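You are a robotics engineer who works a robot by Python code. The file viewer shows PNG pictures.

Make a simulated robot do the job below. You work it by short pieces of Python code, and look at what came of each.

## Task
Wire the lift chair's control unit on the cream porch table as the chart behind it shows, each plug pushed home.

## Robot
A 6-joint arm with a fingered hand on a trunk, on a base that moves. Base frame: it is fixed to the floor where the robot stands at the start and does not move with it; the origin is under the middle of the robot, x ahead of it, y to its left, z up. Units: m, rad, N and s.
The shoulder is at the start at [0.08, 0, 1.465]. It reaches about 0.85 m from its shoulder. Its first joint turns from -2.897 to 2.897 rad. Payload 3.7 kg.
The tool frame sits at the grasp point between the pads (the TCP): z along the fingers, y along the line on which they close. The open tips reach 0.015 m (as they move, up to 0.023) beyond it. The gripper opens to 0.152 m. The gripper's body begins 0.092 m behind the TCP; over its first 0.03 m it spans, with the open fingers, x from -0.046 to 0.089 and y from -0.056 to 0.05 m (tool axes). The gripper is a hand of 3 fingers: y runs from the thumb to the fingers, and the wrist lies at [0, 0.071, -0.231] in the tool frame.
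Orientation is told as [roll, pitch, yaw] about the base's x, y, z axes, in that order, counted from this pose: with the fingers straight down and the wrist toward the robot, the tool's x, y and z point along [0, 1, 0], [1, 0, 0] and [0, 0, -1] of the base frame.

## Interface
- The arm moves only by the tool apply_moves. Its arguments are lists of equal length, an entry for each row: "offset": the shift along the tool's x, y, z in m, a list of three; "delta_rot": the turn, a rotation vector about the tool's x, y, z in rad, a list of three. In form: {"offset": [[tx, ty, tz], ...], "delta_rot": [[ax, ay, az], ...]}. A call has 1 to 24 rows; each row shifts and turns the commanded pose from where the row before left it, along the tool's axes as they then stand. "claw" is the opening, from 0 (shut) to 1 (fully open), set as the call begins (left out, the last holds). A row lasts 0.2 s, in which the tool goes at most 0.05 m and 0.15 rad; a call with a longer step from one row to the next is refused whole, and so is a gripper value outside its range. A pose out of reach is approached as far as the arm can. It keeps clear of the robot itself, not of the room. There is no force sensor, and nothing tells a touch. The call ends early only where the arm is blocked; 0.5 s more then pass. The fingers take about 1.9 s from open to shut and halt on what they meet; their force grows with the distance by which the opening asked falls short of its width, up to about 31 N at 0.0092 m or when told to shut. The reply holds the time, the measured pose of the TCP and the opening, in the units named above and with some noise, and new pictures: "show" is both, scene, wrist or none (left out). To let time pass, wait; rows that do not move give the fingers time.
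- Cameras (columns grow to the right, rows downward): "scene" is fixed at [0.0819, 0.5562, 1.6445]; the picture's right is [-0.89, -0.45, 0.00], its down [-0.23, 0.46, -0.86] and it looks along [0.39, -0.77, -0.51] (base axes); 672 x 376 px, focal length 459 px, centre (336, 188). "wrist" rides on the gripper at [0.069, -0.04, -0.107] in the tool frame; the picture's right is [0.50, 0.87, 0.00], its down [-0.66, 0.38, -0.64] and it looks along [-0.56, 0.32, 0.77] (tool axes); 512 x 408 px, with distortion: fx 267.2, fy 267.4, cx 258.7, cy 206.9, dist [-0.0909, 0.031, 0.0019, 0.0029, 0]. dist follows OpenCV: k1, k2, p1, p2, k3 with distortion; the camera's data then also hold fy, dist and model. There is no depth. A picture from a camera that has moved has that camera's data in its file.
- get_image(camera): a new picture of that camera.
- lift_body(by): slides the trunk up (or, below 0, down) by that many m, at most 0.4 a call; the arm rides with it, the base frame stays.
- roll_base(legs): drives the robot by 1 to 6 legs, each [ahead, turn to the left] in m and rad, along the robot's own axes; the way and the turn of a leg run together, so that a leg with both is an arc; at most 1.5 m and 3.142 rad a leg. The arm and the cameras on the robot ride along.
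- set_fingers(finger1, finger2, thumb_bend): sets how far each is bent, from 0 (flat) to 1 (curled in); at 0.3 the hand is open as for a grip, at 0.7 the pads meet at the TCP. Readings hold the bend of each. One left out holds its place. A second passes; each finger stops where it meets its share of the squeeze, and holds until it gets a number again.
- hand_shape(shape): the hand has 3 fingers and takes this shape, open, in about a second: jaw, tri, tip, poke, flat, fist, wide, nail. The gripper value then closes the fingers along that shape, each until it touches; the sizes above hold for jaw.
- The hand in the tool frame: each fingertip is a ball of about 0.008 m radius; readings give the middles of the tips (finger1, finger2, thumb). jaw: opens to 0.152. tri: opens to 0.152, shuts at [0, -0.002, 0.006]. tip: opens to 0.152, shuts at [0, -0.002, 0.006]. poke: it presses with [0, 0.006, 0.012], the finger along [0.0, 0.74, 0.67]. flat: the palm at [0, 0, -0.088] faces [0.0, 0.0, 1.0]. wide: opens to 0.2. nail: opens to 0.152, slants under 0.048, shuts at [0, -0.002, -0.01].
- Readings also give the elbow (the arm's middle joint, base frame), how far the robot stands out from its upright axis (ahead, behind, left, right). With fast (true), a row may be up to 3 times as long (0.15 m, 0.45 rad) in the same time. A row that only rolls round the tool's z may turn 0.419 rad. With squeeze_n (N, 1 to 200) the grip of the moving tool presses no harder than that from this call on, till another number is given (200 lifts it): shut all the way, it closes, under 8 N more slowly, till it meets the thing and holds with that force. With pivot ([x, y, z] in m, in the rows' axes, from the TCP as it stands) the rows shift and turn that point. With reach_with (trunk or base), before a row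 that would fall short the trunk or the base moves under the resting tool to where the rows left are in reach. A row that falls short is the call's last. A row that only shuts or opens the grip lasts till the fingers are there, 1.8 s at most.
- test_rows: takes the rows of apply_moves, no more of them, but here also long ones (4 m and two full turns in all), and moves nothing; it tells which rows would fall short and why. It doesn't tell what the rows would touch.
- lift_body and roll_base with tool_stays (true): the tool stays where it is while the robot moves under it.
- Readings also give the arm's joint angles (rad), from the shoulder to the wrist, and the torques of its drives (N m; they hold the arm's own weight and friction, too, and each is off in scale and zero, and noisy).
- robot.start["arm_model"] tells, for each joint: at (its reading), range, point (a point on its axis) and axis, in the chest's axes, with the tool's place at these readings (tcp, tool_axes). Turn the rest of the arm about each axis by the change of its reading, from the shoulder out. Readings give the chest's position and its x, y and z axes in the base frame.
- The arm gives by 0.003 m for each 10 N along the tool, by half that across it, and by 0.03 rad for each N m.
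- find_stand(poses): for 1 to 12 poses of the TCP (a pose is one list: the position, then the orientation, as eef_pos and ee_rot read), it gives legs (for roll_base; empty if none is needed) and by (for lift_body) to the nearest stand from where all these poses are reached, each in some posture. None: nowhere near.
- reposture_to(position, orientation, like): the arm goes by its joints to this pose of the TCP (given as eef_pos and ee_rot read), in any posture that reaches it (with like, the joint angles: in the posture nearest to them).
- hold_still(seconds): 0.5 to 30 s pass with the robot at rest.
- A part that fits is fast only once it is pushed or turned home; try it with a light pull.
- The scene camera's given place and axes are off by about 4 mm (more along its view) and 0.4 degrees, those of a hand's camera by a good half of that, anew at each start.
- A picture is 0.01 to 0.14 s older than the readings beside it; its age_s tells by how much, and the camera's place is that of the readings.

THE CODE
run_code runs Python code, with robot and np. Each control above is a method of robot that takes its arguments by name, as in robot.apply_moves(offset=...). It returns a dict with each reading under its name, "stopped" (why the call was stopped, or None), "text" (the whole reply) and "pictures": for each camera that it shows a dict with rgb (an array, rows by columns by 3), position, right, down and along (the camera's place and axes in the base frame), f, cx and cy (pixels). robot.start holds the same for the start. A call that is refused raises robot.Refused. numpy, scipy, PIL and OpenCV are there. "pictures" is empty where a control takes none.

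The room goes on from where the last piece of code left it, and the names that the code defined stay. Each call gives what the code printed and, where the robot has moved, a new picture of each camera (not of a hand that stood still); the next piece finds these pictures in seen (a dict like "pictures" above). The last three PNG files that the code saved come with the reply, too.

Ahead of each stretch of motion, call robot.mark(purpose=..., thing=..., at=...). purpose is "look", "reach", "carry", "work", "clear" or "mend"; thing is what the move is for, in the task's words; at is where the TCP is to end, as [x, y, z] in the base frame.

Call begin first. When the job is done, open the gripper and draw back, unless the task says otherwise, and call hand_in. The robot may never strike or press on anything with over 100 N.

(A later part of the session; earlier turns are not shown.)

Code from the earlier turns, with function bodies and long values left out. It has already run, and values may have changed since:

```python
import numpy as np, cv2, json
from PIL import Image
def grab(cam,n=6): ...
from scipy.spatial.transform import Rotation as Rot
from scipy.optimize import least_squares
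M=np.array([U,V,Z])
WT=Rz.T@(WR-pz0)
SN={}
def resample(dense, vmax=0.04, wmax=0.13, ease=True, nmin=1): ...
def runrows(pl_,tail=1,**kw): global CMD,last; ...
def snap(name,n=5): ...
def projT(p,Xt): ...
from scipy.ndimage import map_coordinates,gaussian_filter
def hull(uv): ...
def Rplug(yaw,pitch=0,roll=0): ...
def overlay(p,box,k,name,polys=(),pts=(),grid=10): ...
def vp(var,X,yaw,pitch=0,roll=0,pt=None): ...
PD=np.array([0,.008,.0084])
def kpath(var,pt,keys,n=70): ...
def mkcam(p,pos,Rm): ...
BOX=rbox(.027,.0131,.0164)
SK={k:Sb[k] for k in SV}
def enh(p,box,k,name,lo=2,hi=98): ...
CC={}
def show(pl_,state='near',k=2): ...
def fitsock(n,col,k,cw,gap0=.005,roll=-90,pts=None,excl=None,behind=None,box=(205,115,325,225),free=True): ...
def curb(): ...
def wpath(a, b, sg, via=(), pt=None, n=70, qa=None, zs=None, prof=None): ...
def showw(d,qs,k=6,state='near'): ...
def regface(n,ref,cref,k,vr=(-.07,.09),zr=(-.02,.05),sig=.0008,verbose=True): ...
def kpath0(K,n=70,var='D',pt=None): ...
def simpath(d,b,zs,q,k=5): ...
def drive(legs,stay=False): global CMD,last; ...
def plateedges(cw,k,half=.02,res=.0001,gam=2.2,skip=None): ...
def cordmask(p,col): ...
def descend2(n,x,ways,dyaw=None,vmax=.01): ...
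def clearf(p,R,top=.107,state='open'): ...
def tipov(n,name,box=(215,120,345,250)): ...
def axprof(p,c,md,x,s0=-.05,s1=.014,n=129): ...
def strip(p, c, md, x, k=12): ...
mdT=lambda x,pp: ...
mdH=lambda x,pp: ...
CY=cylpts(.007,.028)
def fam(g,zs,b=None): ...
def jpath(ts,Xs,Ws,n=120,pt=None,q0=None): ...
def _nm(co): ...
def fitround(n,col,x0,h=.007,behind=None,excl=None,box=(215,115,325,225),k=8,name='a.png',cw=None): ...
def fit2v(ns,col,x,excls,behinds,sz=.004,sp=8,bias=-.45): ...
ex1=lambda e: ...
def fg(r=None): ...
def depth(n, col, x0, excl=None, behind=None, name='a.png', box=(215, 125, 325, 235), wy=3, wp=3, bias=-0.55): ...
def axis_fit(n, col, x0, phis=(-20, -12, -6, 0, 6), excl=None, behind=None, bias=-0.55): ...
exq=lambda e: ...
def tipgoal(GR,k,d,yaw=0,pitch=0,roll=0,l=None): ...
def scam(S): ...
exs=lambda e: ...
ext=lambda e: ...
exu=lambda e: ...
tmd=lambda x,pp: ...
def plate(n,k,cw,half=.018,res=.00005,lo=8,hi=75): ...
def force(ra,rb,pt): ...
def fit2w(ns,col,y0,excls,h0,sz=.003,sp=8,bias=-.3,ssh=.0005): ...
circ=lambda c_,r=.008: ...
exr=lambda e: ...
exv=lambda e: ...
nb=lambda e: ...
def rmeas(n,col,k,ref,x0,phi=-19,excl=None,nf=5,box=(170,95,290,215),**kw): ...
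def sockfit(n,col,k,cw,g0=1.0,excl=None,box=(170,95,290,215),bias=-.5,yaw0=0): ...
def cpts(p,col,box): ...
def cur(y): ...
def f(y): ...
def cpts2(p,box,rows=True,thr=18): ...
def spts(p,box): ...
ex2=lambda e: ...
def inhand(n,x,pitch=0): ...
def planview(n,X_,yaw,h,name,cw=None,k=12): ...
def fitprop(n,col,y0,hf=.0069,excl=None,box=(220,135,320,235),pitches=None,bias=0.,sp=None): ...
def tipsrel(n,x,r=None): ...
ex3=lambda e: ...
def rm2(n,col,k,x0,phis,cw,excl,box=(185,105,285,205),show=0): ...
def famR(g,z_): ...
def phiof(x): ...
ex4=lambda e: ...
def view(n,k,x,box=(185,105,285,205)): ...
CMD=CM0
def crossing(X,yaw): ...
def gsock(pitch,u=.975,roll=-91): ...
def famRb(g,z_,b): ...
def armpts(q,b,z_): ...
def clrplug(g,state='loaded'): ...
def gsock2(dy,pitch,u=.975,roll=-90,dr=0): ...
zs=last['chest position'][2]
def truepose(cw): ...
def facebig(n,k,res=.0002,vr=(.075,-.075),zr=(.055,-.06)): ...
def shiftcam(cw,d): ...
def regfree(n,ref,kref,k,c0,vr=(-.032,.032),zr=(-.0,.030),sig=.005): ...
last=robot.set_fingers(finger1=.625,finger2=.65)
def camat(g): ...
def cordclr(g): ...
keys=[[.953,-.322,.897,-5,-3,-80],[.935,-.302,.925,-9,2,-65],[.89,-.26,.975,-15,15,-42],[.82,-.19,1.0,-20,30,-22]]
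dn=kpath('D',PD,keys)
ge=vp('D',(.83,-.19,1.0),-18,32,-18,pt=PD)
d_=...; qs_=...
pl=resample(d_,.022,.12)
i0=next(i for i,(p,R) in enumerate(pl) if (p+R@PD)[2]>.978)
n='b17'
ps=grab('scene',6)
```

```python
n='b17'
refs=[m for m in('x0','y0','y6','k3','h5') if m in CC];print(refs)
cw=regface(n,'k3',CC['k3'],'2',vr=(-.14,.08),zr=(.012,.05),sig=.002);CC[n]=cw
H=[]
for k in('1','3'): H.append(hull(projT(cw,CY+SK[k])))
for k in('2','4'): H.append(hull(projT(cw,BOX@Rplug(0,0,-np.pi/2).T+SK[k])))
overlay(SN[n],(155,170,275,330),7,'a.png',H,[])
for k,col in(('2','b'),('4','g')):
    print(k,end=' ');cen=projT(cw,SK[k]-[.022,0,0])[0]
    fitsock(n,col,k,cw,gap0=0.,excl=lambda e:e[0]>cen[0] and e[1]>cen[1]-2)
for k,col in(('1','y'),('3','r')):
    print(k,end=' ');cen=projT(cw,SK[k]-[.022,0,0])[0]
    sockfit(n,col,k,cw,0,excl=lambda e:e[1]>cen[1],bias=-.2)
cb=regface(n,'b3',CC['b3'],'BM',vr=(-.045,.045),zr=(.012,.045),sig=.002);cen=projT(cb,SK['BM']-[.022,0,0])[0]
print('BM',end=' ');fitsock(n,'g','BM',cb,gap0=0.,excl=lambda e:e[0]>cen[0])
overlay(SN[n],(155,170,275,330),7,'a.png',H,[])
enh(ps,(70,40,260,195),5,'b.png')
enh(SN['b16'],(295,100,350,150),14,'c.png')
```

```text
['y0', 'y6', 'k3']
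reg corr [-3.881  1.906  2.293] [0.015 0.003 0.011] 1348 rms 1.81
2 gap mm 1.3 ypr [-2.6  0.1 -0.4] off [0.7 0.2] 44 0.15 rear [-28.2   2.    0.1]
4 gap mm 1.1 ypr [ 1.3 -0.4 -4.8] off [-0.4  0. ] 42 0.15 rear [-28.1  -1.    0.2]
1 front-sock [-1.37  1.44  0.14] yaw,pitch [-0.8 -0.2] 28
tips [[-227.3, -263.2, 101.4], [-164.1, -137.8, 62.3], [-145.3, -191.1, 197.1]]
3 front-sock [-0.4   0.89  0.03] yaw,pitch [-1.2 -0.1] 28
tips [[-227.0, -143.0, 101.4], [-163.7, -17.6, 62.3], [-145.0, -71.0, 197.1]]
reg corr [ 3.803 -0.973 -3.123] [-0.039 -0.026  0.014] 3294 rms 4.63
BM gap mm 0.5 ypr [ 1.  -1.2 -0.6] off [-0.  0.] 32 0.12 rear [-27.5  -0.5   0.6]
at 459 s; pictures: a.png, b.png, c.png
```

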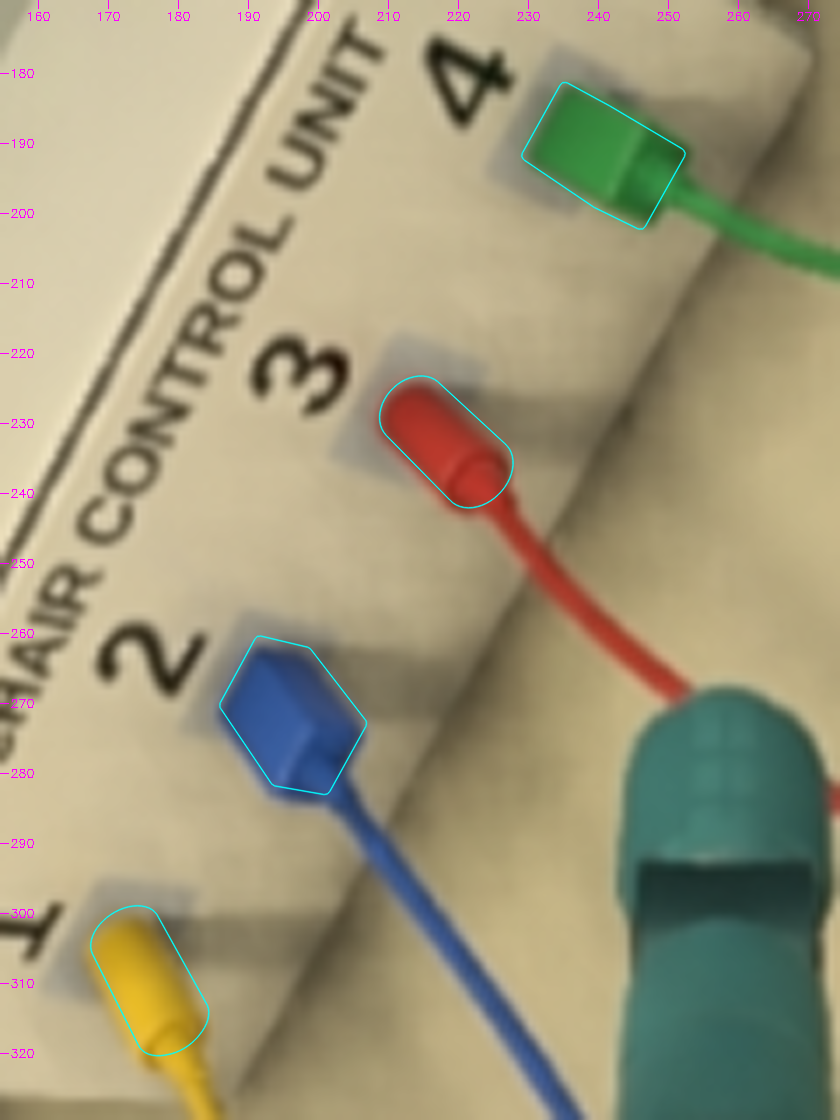

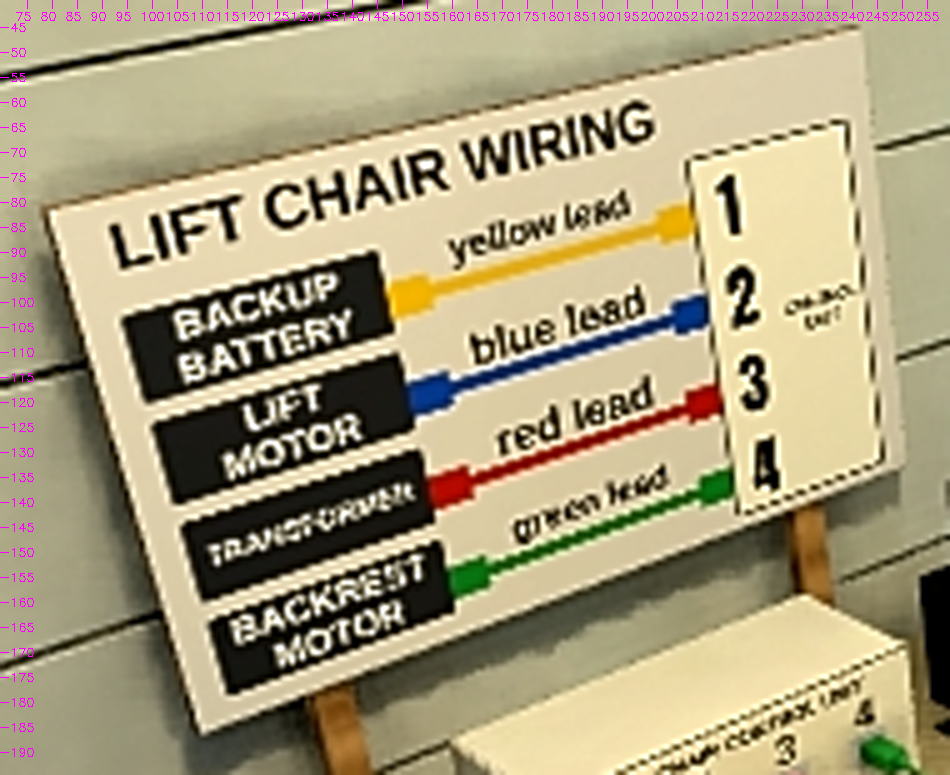

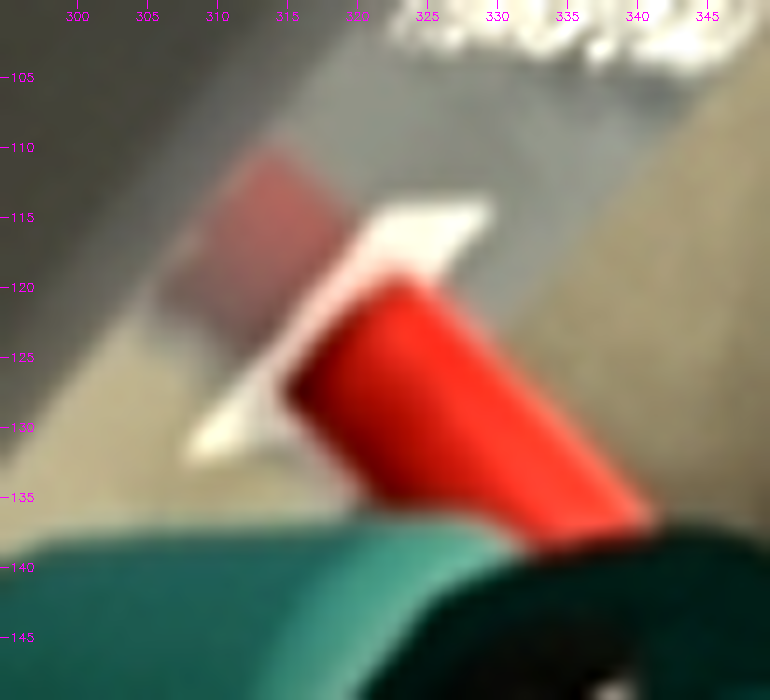

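```python
print([ (m,SN[m]['r']['t']) for m in CC if m in SN and 'r' in SN[m] and 205<SN[m]['r']['t']<392])
# refine the camera from the four grey plates' outlines
n='b17';p=SN[n];c0=CC[n];R0=np.array([c0['right'],c0['down'],c0['along']]).T
mk=lambda d:mkcam(c0,c0['position']+d[:3],Rot.from_rotvec(d[3:6]).as_matrix()@R0)
rgb=p['rgb'].astype(float);br=cv2.GaussianBlur((rgb[...,2]/(rgb[...,0]+1)),(0,0),.6)
ims=[]
for k in('1','2','3','4'):
    vv,zz=np.meshgrid(np.arange(.022,-.022,-.0002),np.arange(.02,-.024,-.0002));X=SK[k]+np.c_[0*vv.ravel(),vv.ravel(),zz.ravel()]
    uv=projT(c0,X).astype(np.float32);im=cv2.remap(p['rgb'],uv[:,0].reshape(vv.shape),uv[:,1].reshape(vv.shape),cv2.INTER_CUBIC)
    b_=cv2.remap(br.astype(np.float32),uv[:,0].reshape(vv.shape),uv[:,1].reshape(vv.shape),cv2.INTER_CUBIC);vs=vv[0];zs_=zz[:,0]
    def edge(prof,ax,lo,hi,sg):
        m=(ax>lo)&(ax<hi);d=np.gradient(cv2.GaussianBlur(prof[None],(0,0),2)[0])*sg;d=np.where(m,np.clip(d,0,None),0)**2;return (d*ax).sum()/d.sum()*1e3
    pv=b_[(zs_>.008)&(zs_<.0105)].mean(0);pz=b_[:,(vs>-.008)&(vs<.008)].mean(1)
    l_,rr_,t_=edge(pv,vs,.011,.018,1),edge(pv,vs,-.018,-.010,-1),edge(pz,zs_,.0095,.016,1)
    print(k,'plate left,right,top',round(l_,1),round(rr_,1),round(t_,1),'-> offset v',round((l_+rr_)/2,1),'z',round(t_-12,1))
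    cs=shiftcam(c0,-np.array([0,(l_+rr_)/2,t_-12])*1e-3);cen=projT(cs,SK[k]-[.022,0,0])[0]
    if k in'24': fitsock(n,'b' if k=='2' else 'g',k,cs,gap0=0.,excl=lambda e:e[0]>cen[0] and e[1]>cen[1]-2)
    else: sockfit(n,'y' if k=='1' else 'r',k,cs,0,excl=lambda e:e[1]>cen[1],bias=-.4)
    im=cv2.resize(im,None,fx=1.5,fy=1.5).copy();cv2.rectangle(im,(int(8*7.5),int(8*7.5)),(int(36*7.5),int(32*7.5)),(0,255,255),1);ims.append(im)
Image.fromarray(np.hstack(ims)).save('a.png')
# scene camera: left two plugs now against the picture taken before the last two plugs
a1=seen['scene']['rgb'] if 'scene' in seen else ps['rgb']
d0=np.abs(ps['rgb'][225:290,55:165].astype(float)-robot.get_image(camera='scene')['pictures']['scene']['rgb'][225:290,55:165]).mean() if False else None
cs_=scam(ps);H=[hull(projT(cs_,CY+SK['BB'])),hull(projT(cs_,BOX@Rplug(0,0,-np.pi/2).T+SK['LM'])),hull(projT(cs_,CY+SK['1'])),hull(projT(cs_,BOX@Rplug(0,0,-np.pi/2).T+SK['2']))]
overlay(ps,(55,190,235,295),6,'b.png',H,[])
```

```text
[('m8', 205.3), ('m9', 206.5), ('m10', 208.1), ('m11', 209.2), ('q0', 272.9), ('q1', 273.9), ('q2', 275.2), ('q6', 284.2), ('r0', 292.8), ('r1', 294.0), ('r2', 295.1), ('r3', 296.8), ('r4', 297.8), ('s0', 314.9), ('s1', 316.5), ('s2', 317.5), ('s3', 318.9), ('s4', 320.6), ('s5', 322.0), ('w0', 350.3), ('w1', 351.5), ('w2', 352.6), ('w3', 353.3), ('w4', 354.4), ('w5', 356.5), ('w6', 357.6), ('w7', 358.9), ('y0', 381.6), ('y1', 382.6), ('y2', 383.9), ('y3', 385.1), ('y4', 386.9), ('y5', 388.3), ('y6', 389.6)]
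1 plate left,right,top 15.5 -12.9 14.9 -> offset v 1.3 z 2.9
front-sock [-4.04 -1.3  -0.14] yaw,pitch [1.7 0.4] 30
tips [[-227.3, -264.5, 98.4], [-164.1, -139.1, 59.4], [-145.3, -192.4, 194.1]]
2 plate left,right,top 14.9 -13.0 14.1 -> offset v 0.9 z 2.1
gap mm 3.0 ypr [-0.2  1.6 -0.5] off [-0.3 -0.1] 42 0.08 rear [-30.   -0.2  -1. ]
3 plate left,right,top 14.8 -13.3 14.7 -> offset v 0.8 z 2.7
front-sock [-3.53 -0.54 -0.02] yaw,pitch [-0.2  0. ] 28
tips [[-227.0, -143.8, 98.6], [-163.7, -18.3, 59.6], [-145.0, -71.7, 194.3]]
4 plate left,right,top 14.1 -13.3 12.3 -> offset v 0.4 z 0.3
gap mm 1.8 ypr [ 4.1 -1.1  6.1] off [0. 0.] 43 0.12 rear [-28.7  -2.    0.6]
at 459 s; pictures: a.png, b.png
```

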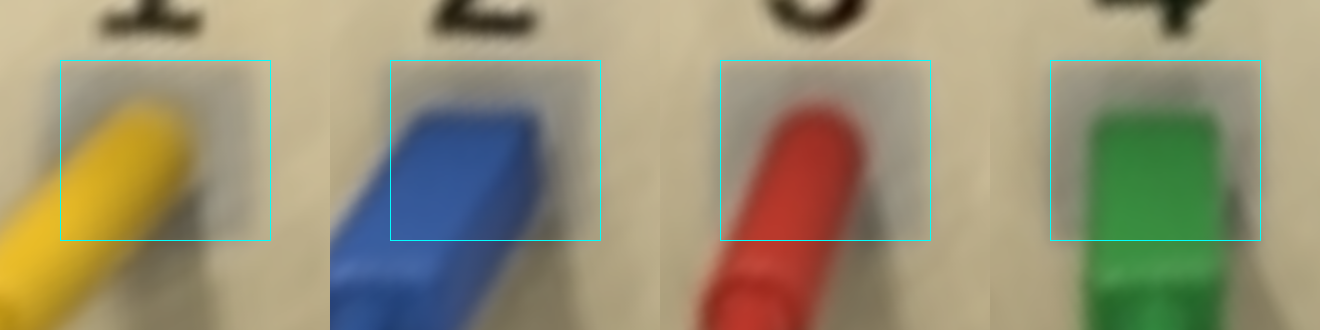

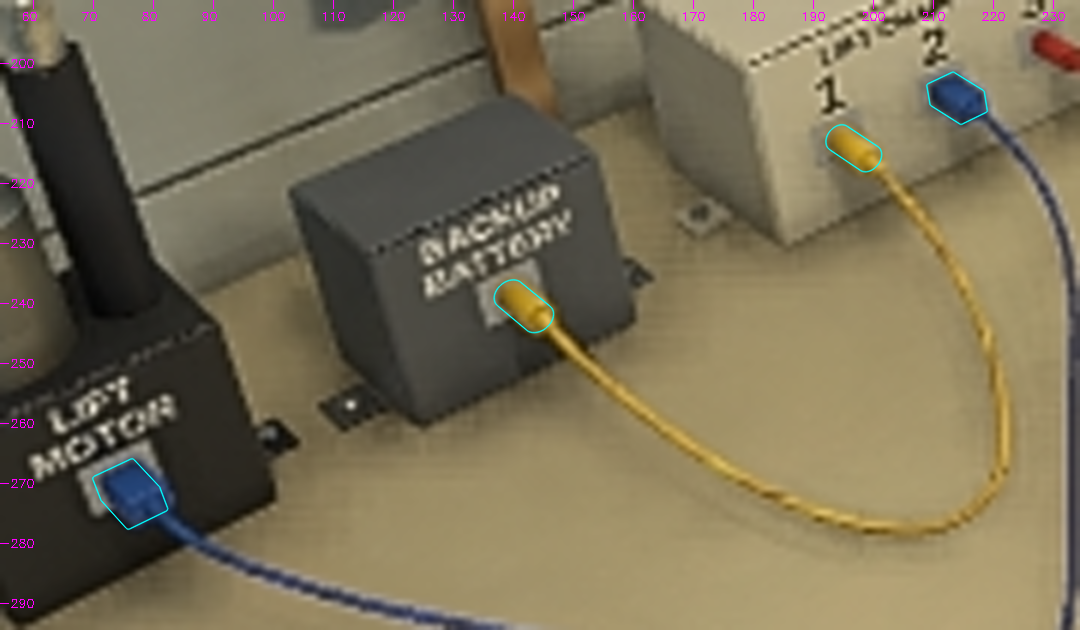

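```python
n='b17'
def regloc(n,ref,k,c0,vr,zr,sig=.003):
    cref=CC[ref];R0=np.array([c0['right'],c0['down'],c0['along']]).T
    mk=lambda d:mkcam(c0,c0['position']+d[:3],R0)
    vv,zz=np.meshgrid(np.arange(*vr,.0004),np.arange(*zr,.0004));X=SK[k]+np.c_[0*vv.ravel(),vv.ravel(),zz.ravel()]
    def tile(p,c_):
        u_=projT(c_,X);return map_coordinates(p['rgb'].astype(float).mean(2),[u_[:,1],u_[:,0]],order=3).reshape(vv.shape)
    hp=lambda t,s1:(cv2.GaussianBlur(t,(0,0),s1)-cv2.GaussianBlur(t,(0,0),9))/t.mean()
    a=hp(tile(SN[ref],cref),2.6)
    f=lambda d:np.r_[((hp(tile(SN[n],mk(d)),2)*(1+d[3])-a)[6:-6,6:-6]).ravel()*3,d[:3]/sig]
    o=least_squares(f,np.zeros(4),x_scale=[.001]*3+[.1],diff_step=1e-2*np.ones(4)*0+None if False else None);print(k,'vs',ref,'corr',np.round(M@o.x[:3]*1e3,1),end=' | ');return mk(o.x)
tiles=[]
for k,ref,col in(('1','s5','y'),('2','s5','b'),('2','y6','b'),('3','y6','r'),('4','y6','g')):
    pass
for m in('q6','r4','s5','w7','y6'): print(m,np.round((M@CC[m]['position'])*1e3),{k:np.round(projT(CC[m],SK[k])[0]).astype(int).tolist() for k in('BB','1','2','3','4')})
def tileimg(m,k,cw):
    vv,zz=np.meshgrid(np.arange(.022,-.022,-.0002),np.arange(.036,-.02,-.0002));X=SK[k]+np.c_[0*vv.ravel(),vv.ravel(),zz.ravel()]
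    uv=projT(cw,X).astype(np.float32);im=cv2.remap(SN[m]['rgb'],uv[:,0].reshape(vv.shape),uv[:,1].reshape(vv.shape),cv2.INTER_CUBIC).astype(float)
    im=(255*np.clip((im-40)/(np.percentile(im,99)-40),0,1)).astype(np.uint8).copy();cv2.rectangle(im,(40,120),(180,240),(0,255,255),1);cv2.line(im,(0,145),(220,145),(255,0,255),1);return im
Image.fromarray(np.vstack([np.hstack([tileimg(m,k,CC[m]) for k in('1','2','3','4')]) for m in('y6','b17')])).resize((1320,840)).save('a.png')
```

```text
q6 [876.  55. 987.] {'BB': [93, 85], '1': [340, -1228], '2': [81911, -318285], '3': [-7031055, 17305105], '4': [-22271, 43553]}
r4 [ 950.  -62. 1004.] {'BB': [140, 297], '1': [220, 152], '2': [284, 43], '3': [403, -164], '4': [4000, -7382]}
s5 [ 951.  -56. 1014.] {'BB': [139, 297], '1': [211, 140], '2': [266, 27], '3': [365, -182], '4': [2267, -5062]}
w7 [898. 117. 993.] {'BB': [227, 150], '1': [551, -800], '2': [16576, -48835], '3': [250979247, -691483363], '4': [-1313082, 3421519]}
y6 [ 911. -161. 1009.] {'BB': [101, 365], '1': [151, 270], '2': [181, 216], '3': [223, 141], '4': [282, 42]}
at 459 s; pictures: a.png
```

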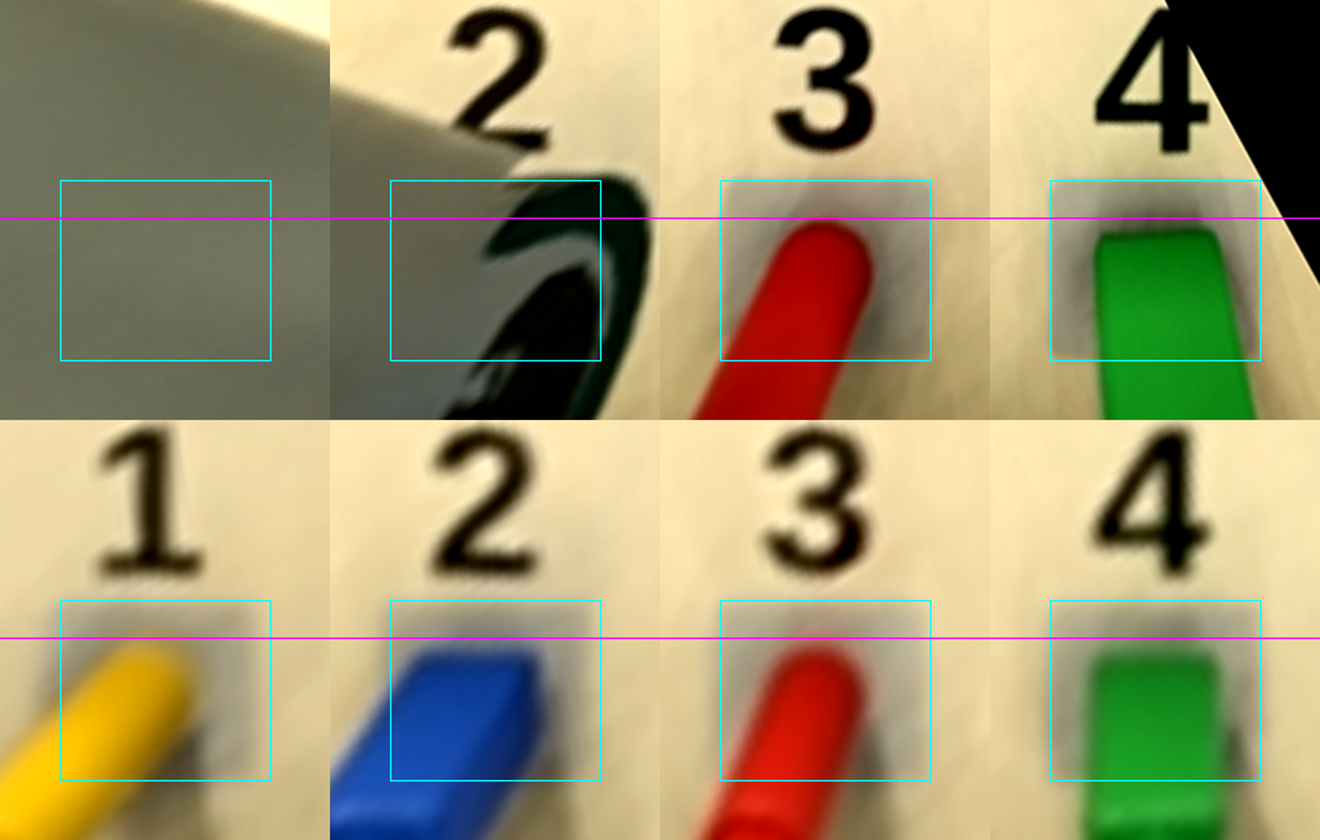

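Request:
hand_in()

```text
Handed in.
```

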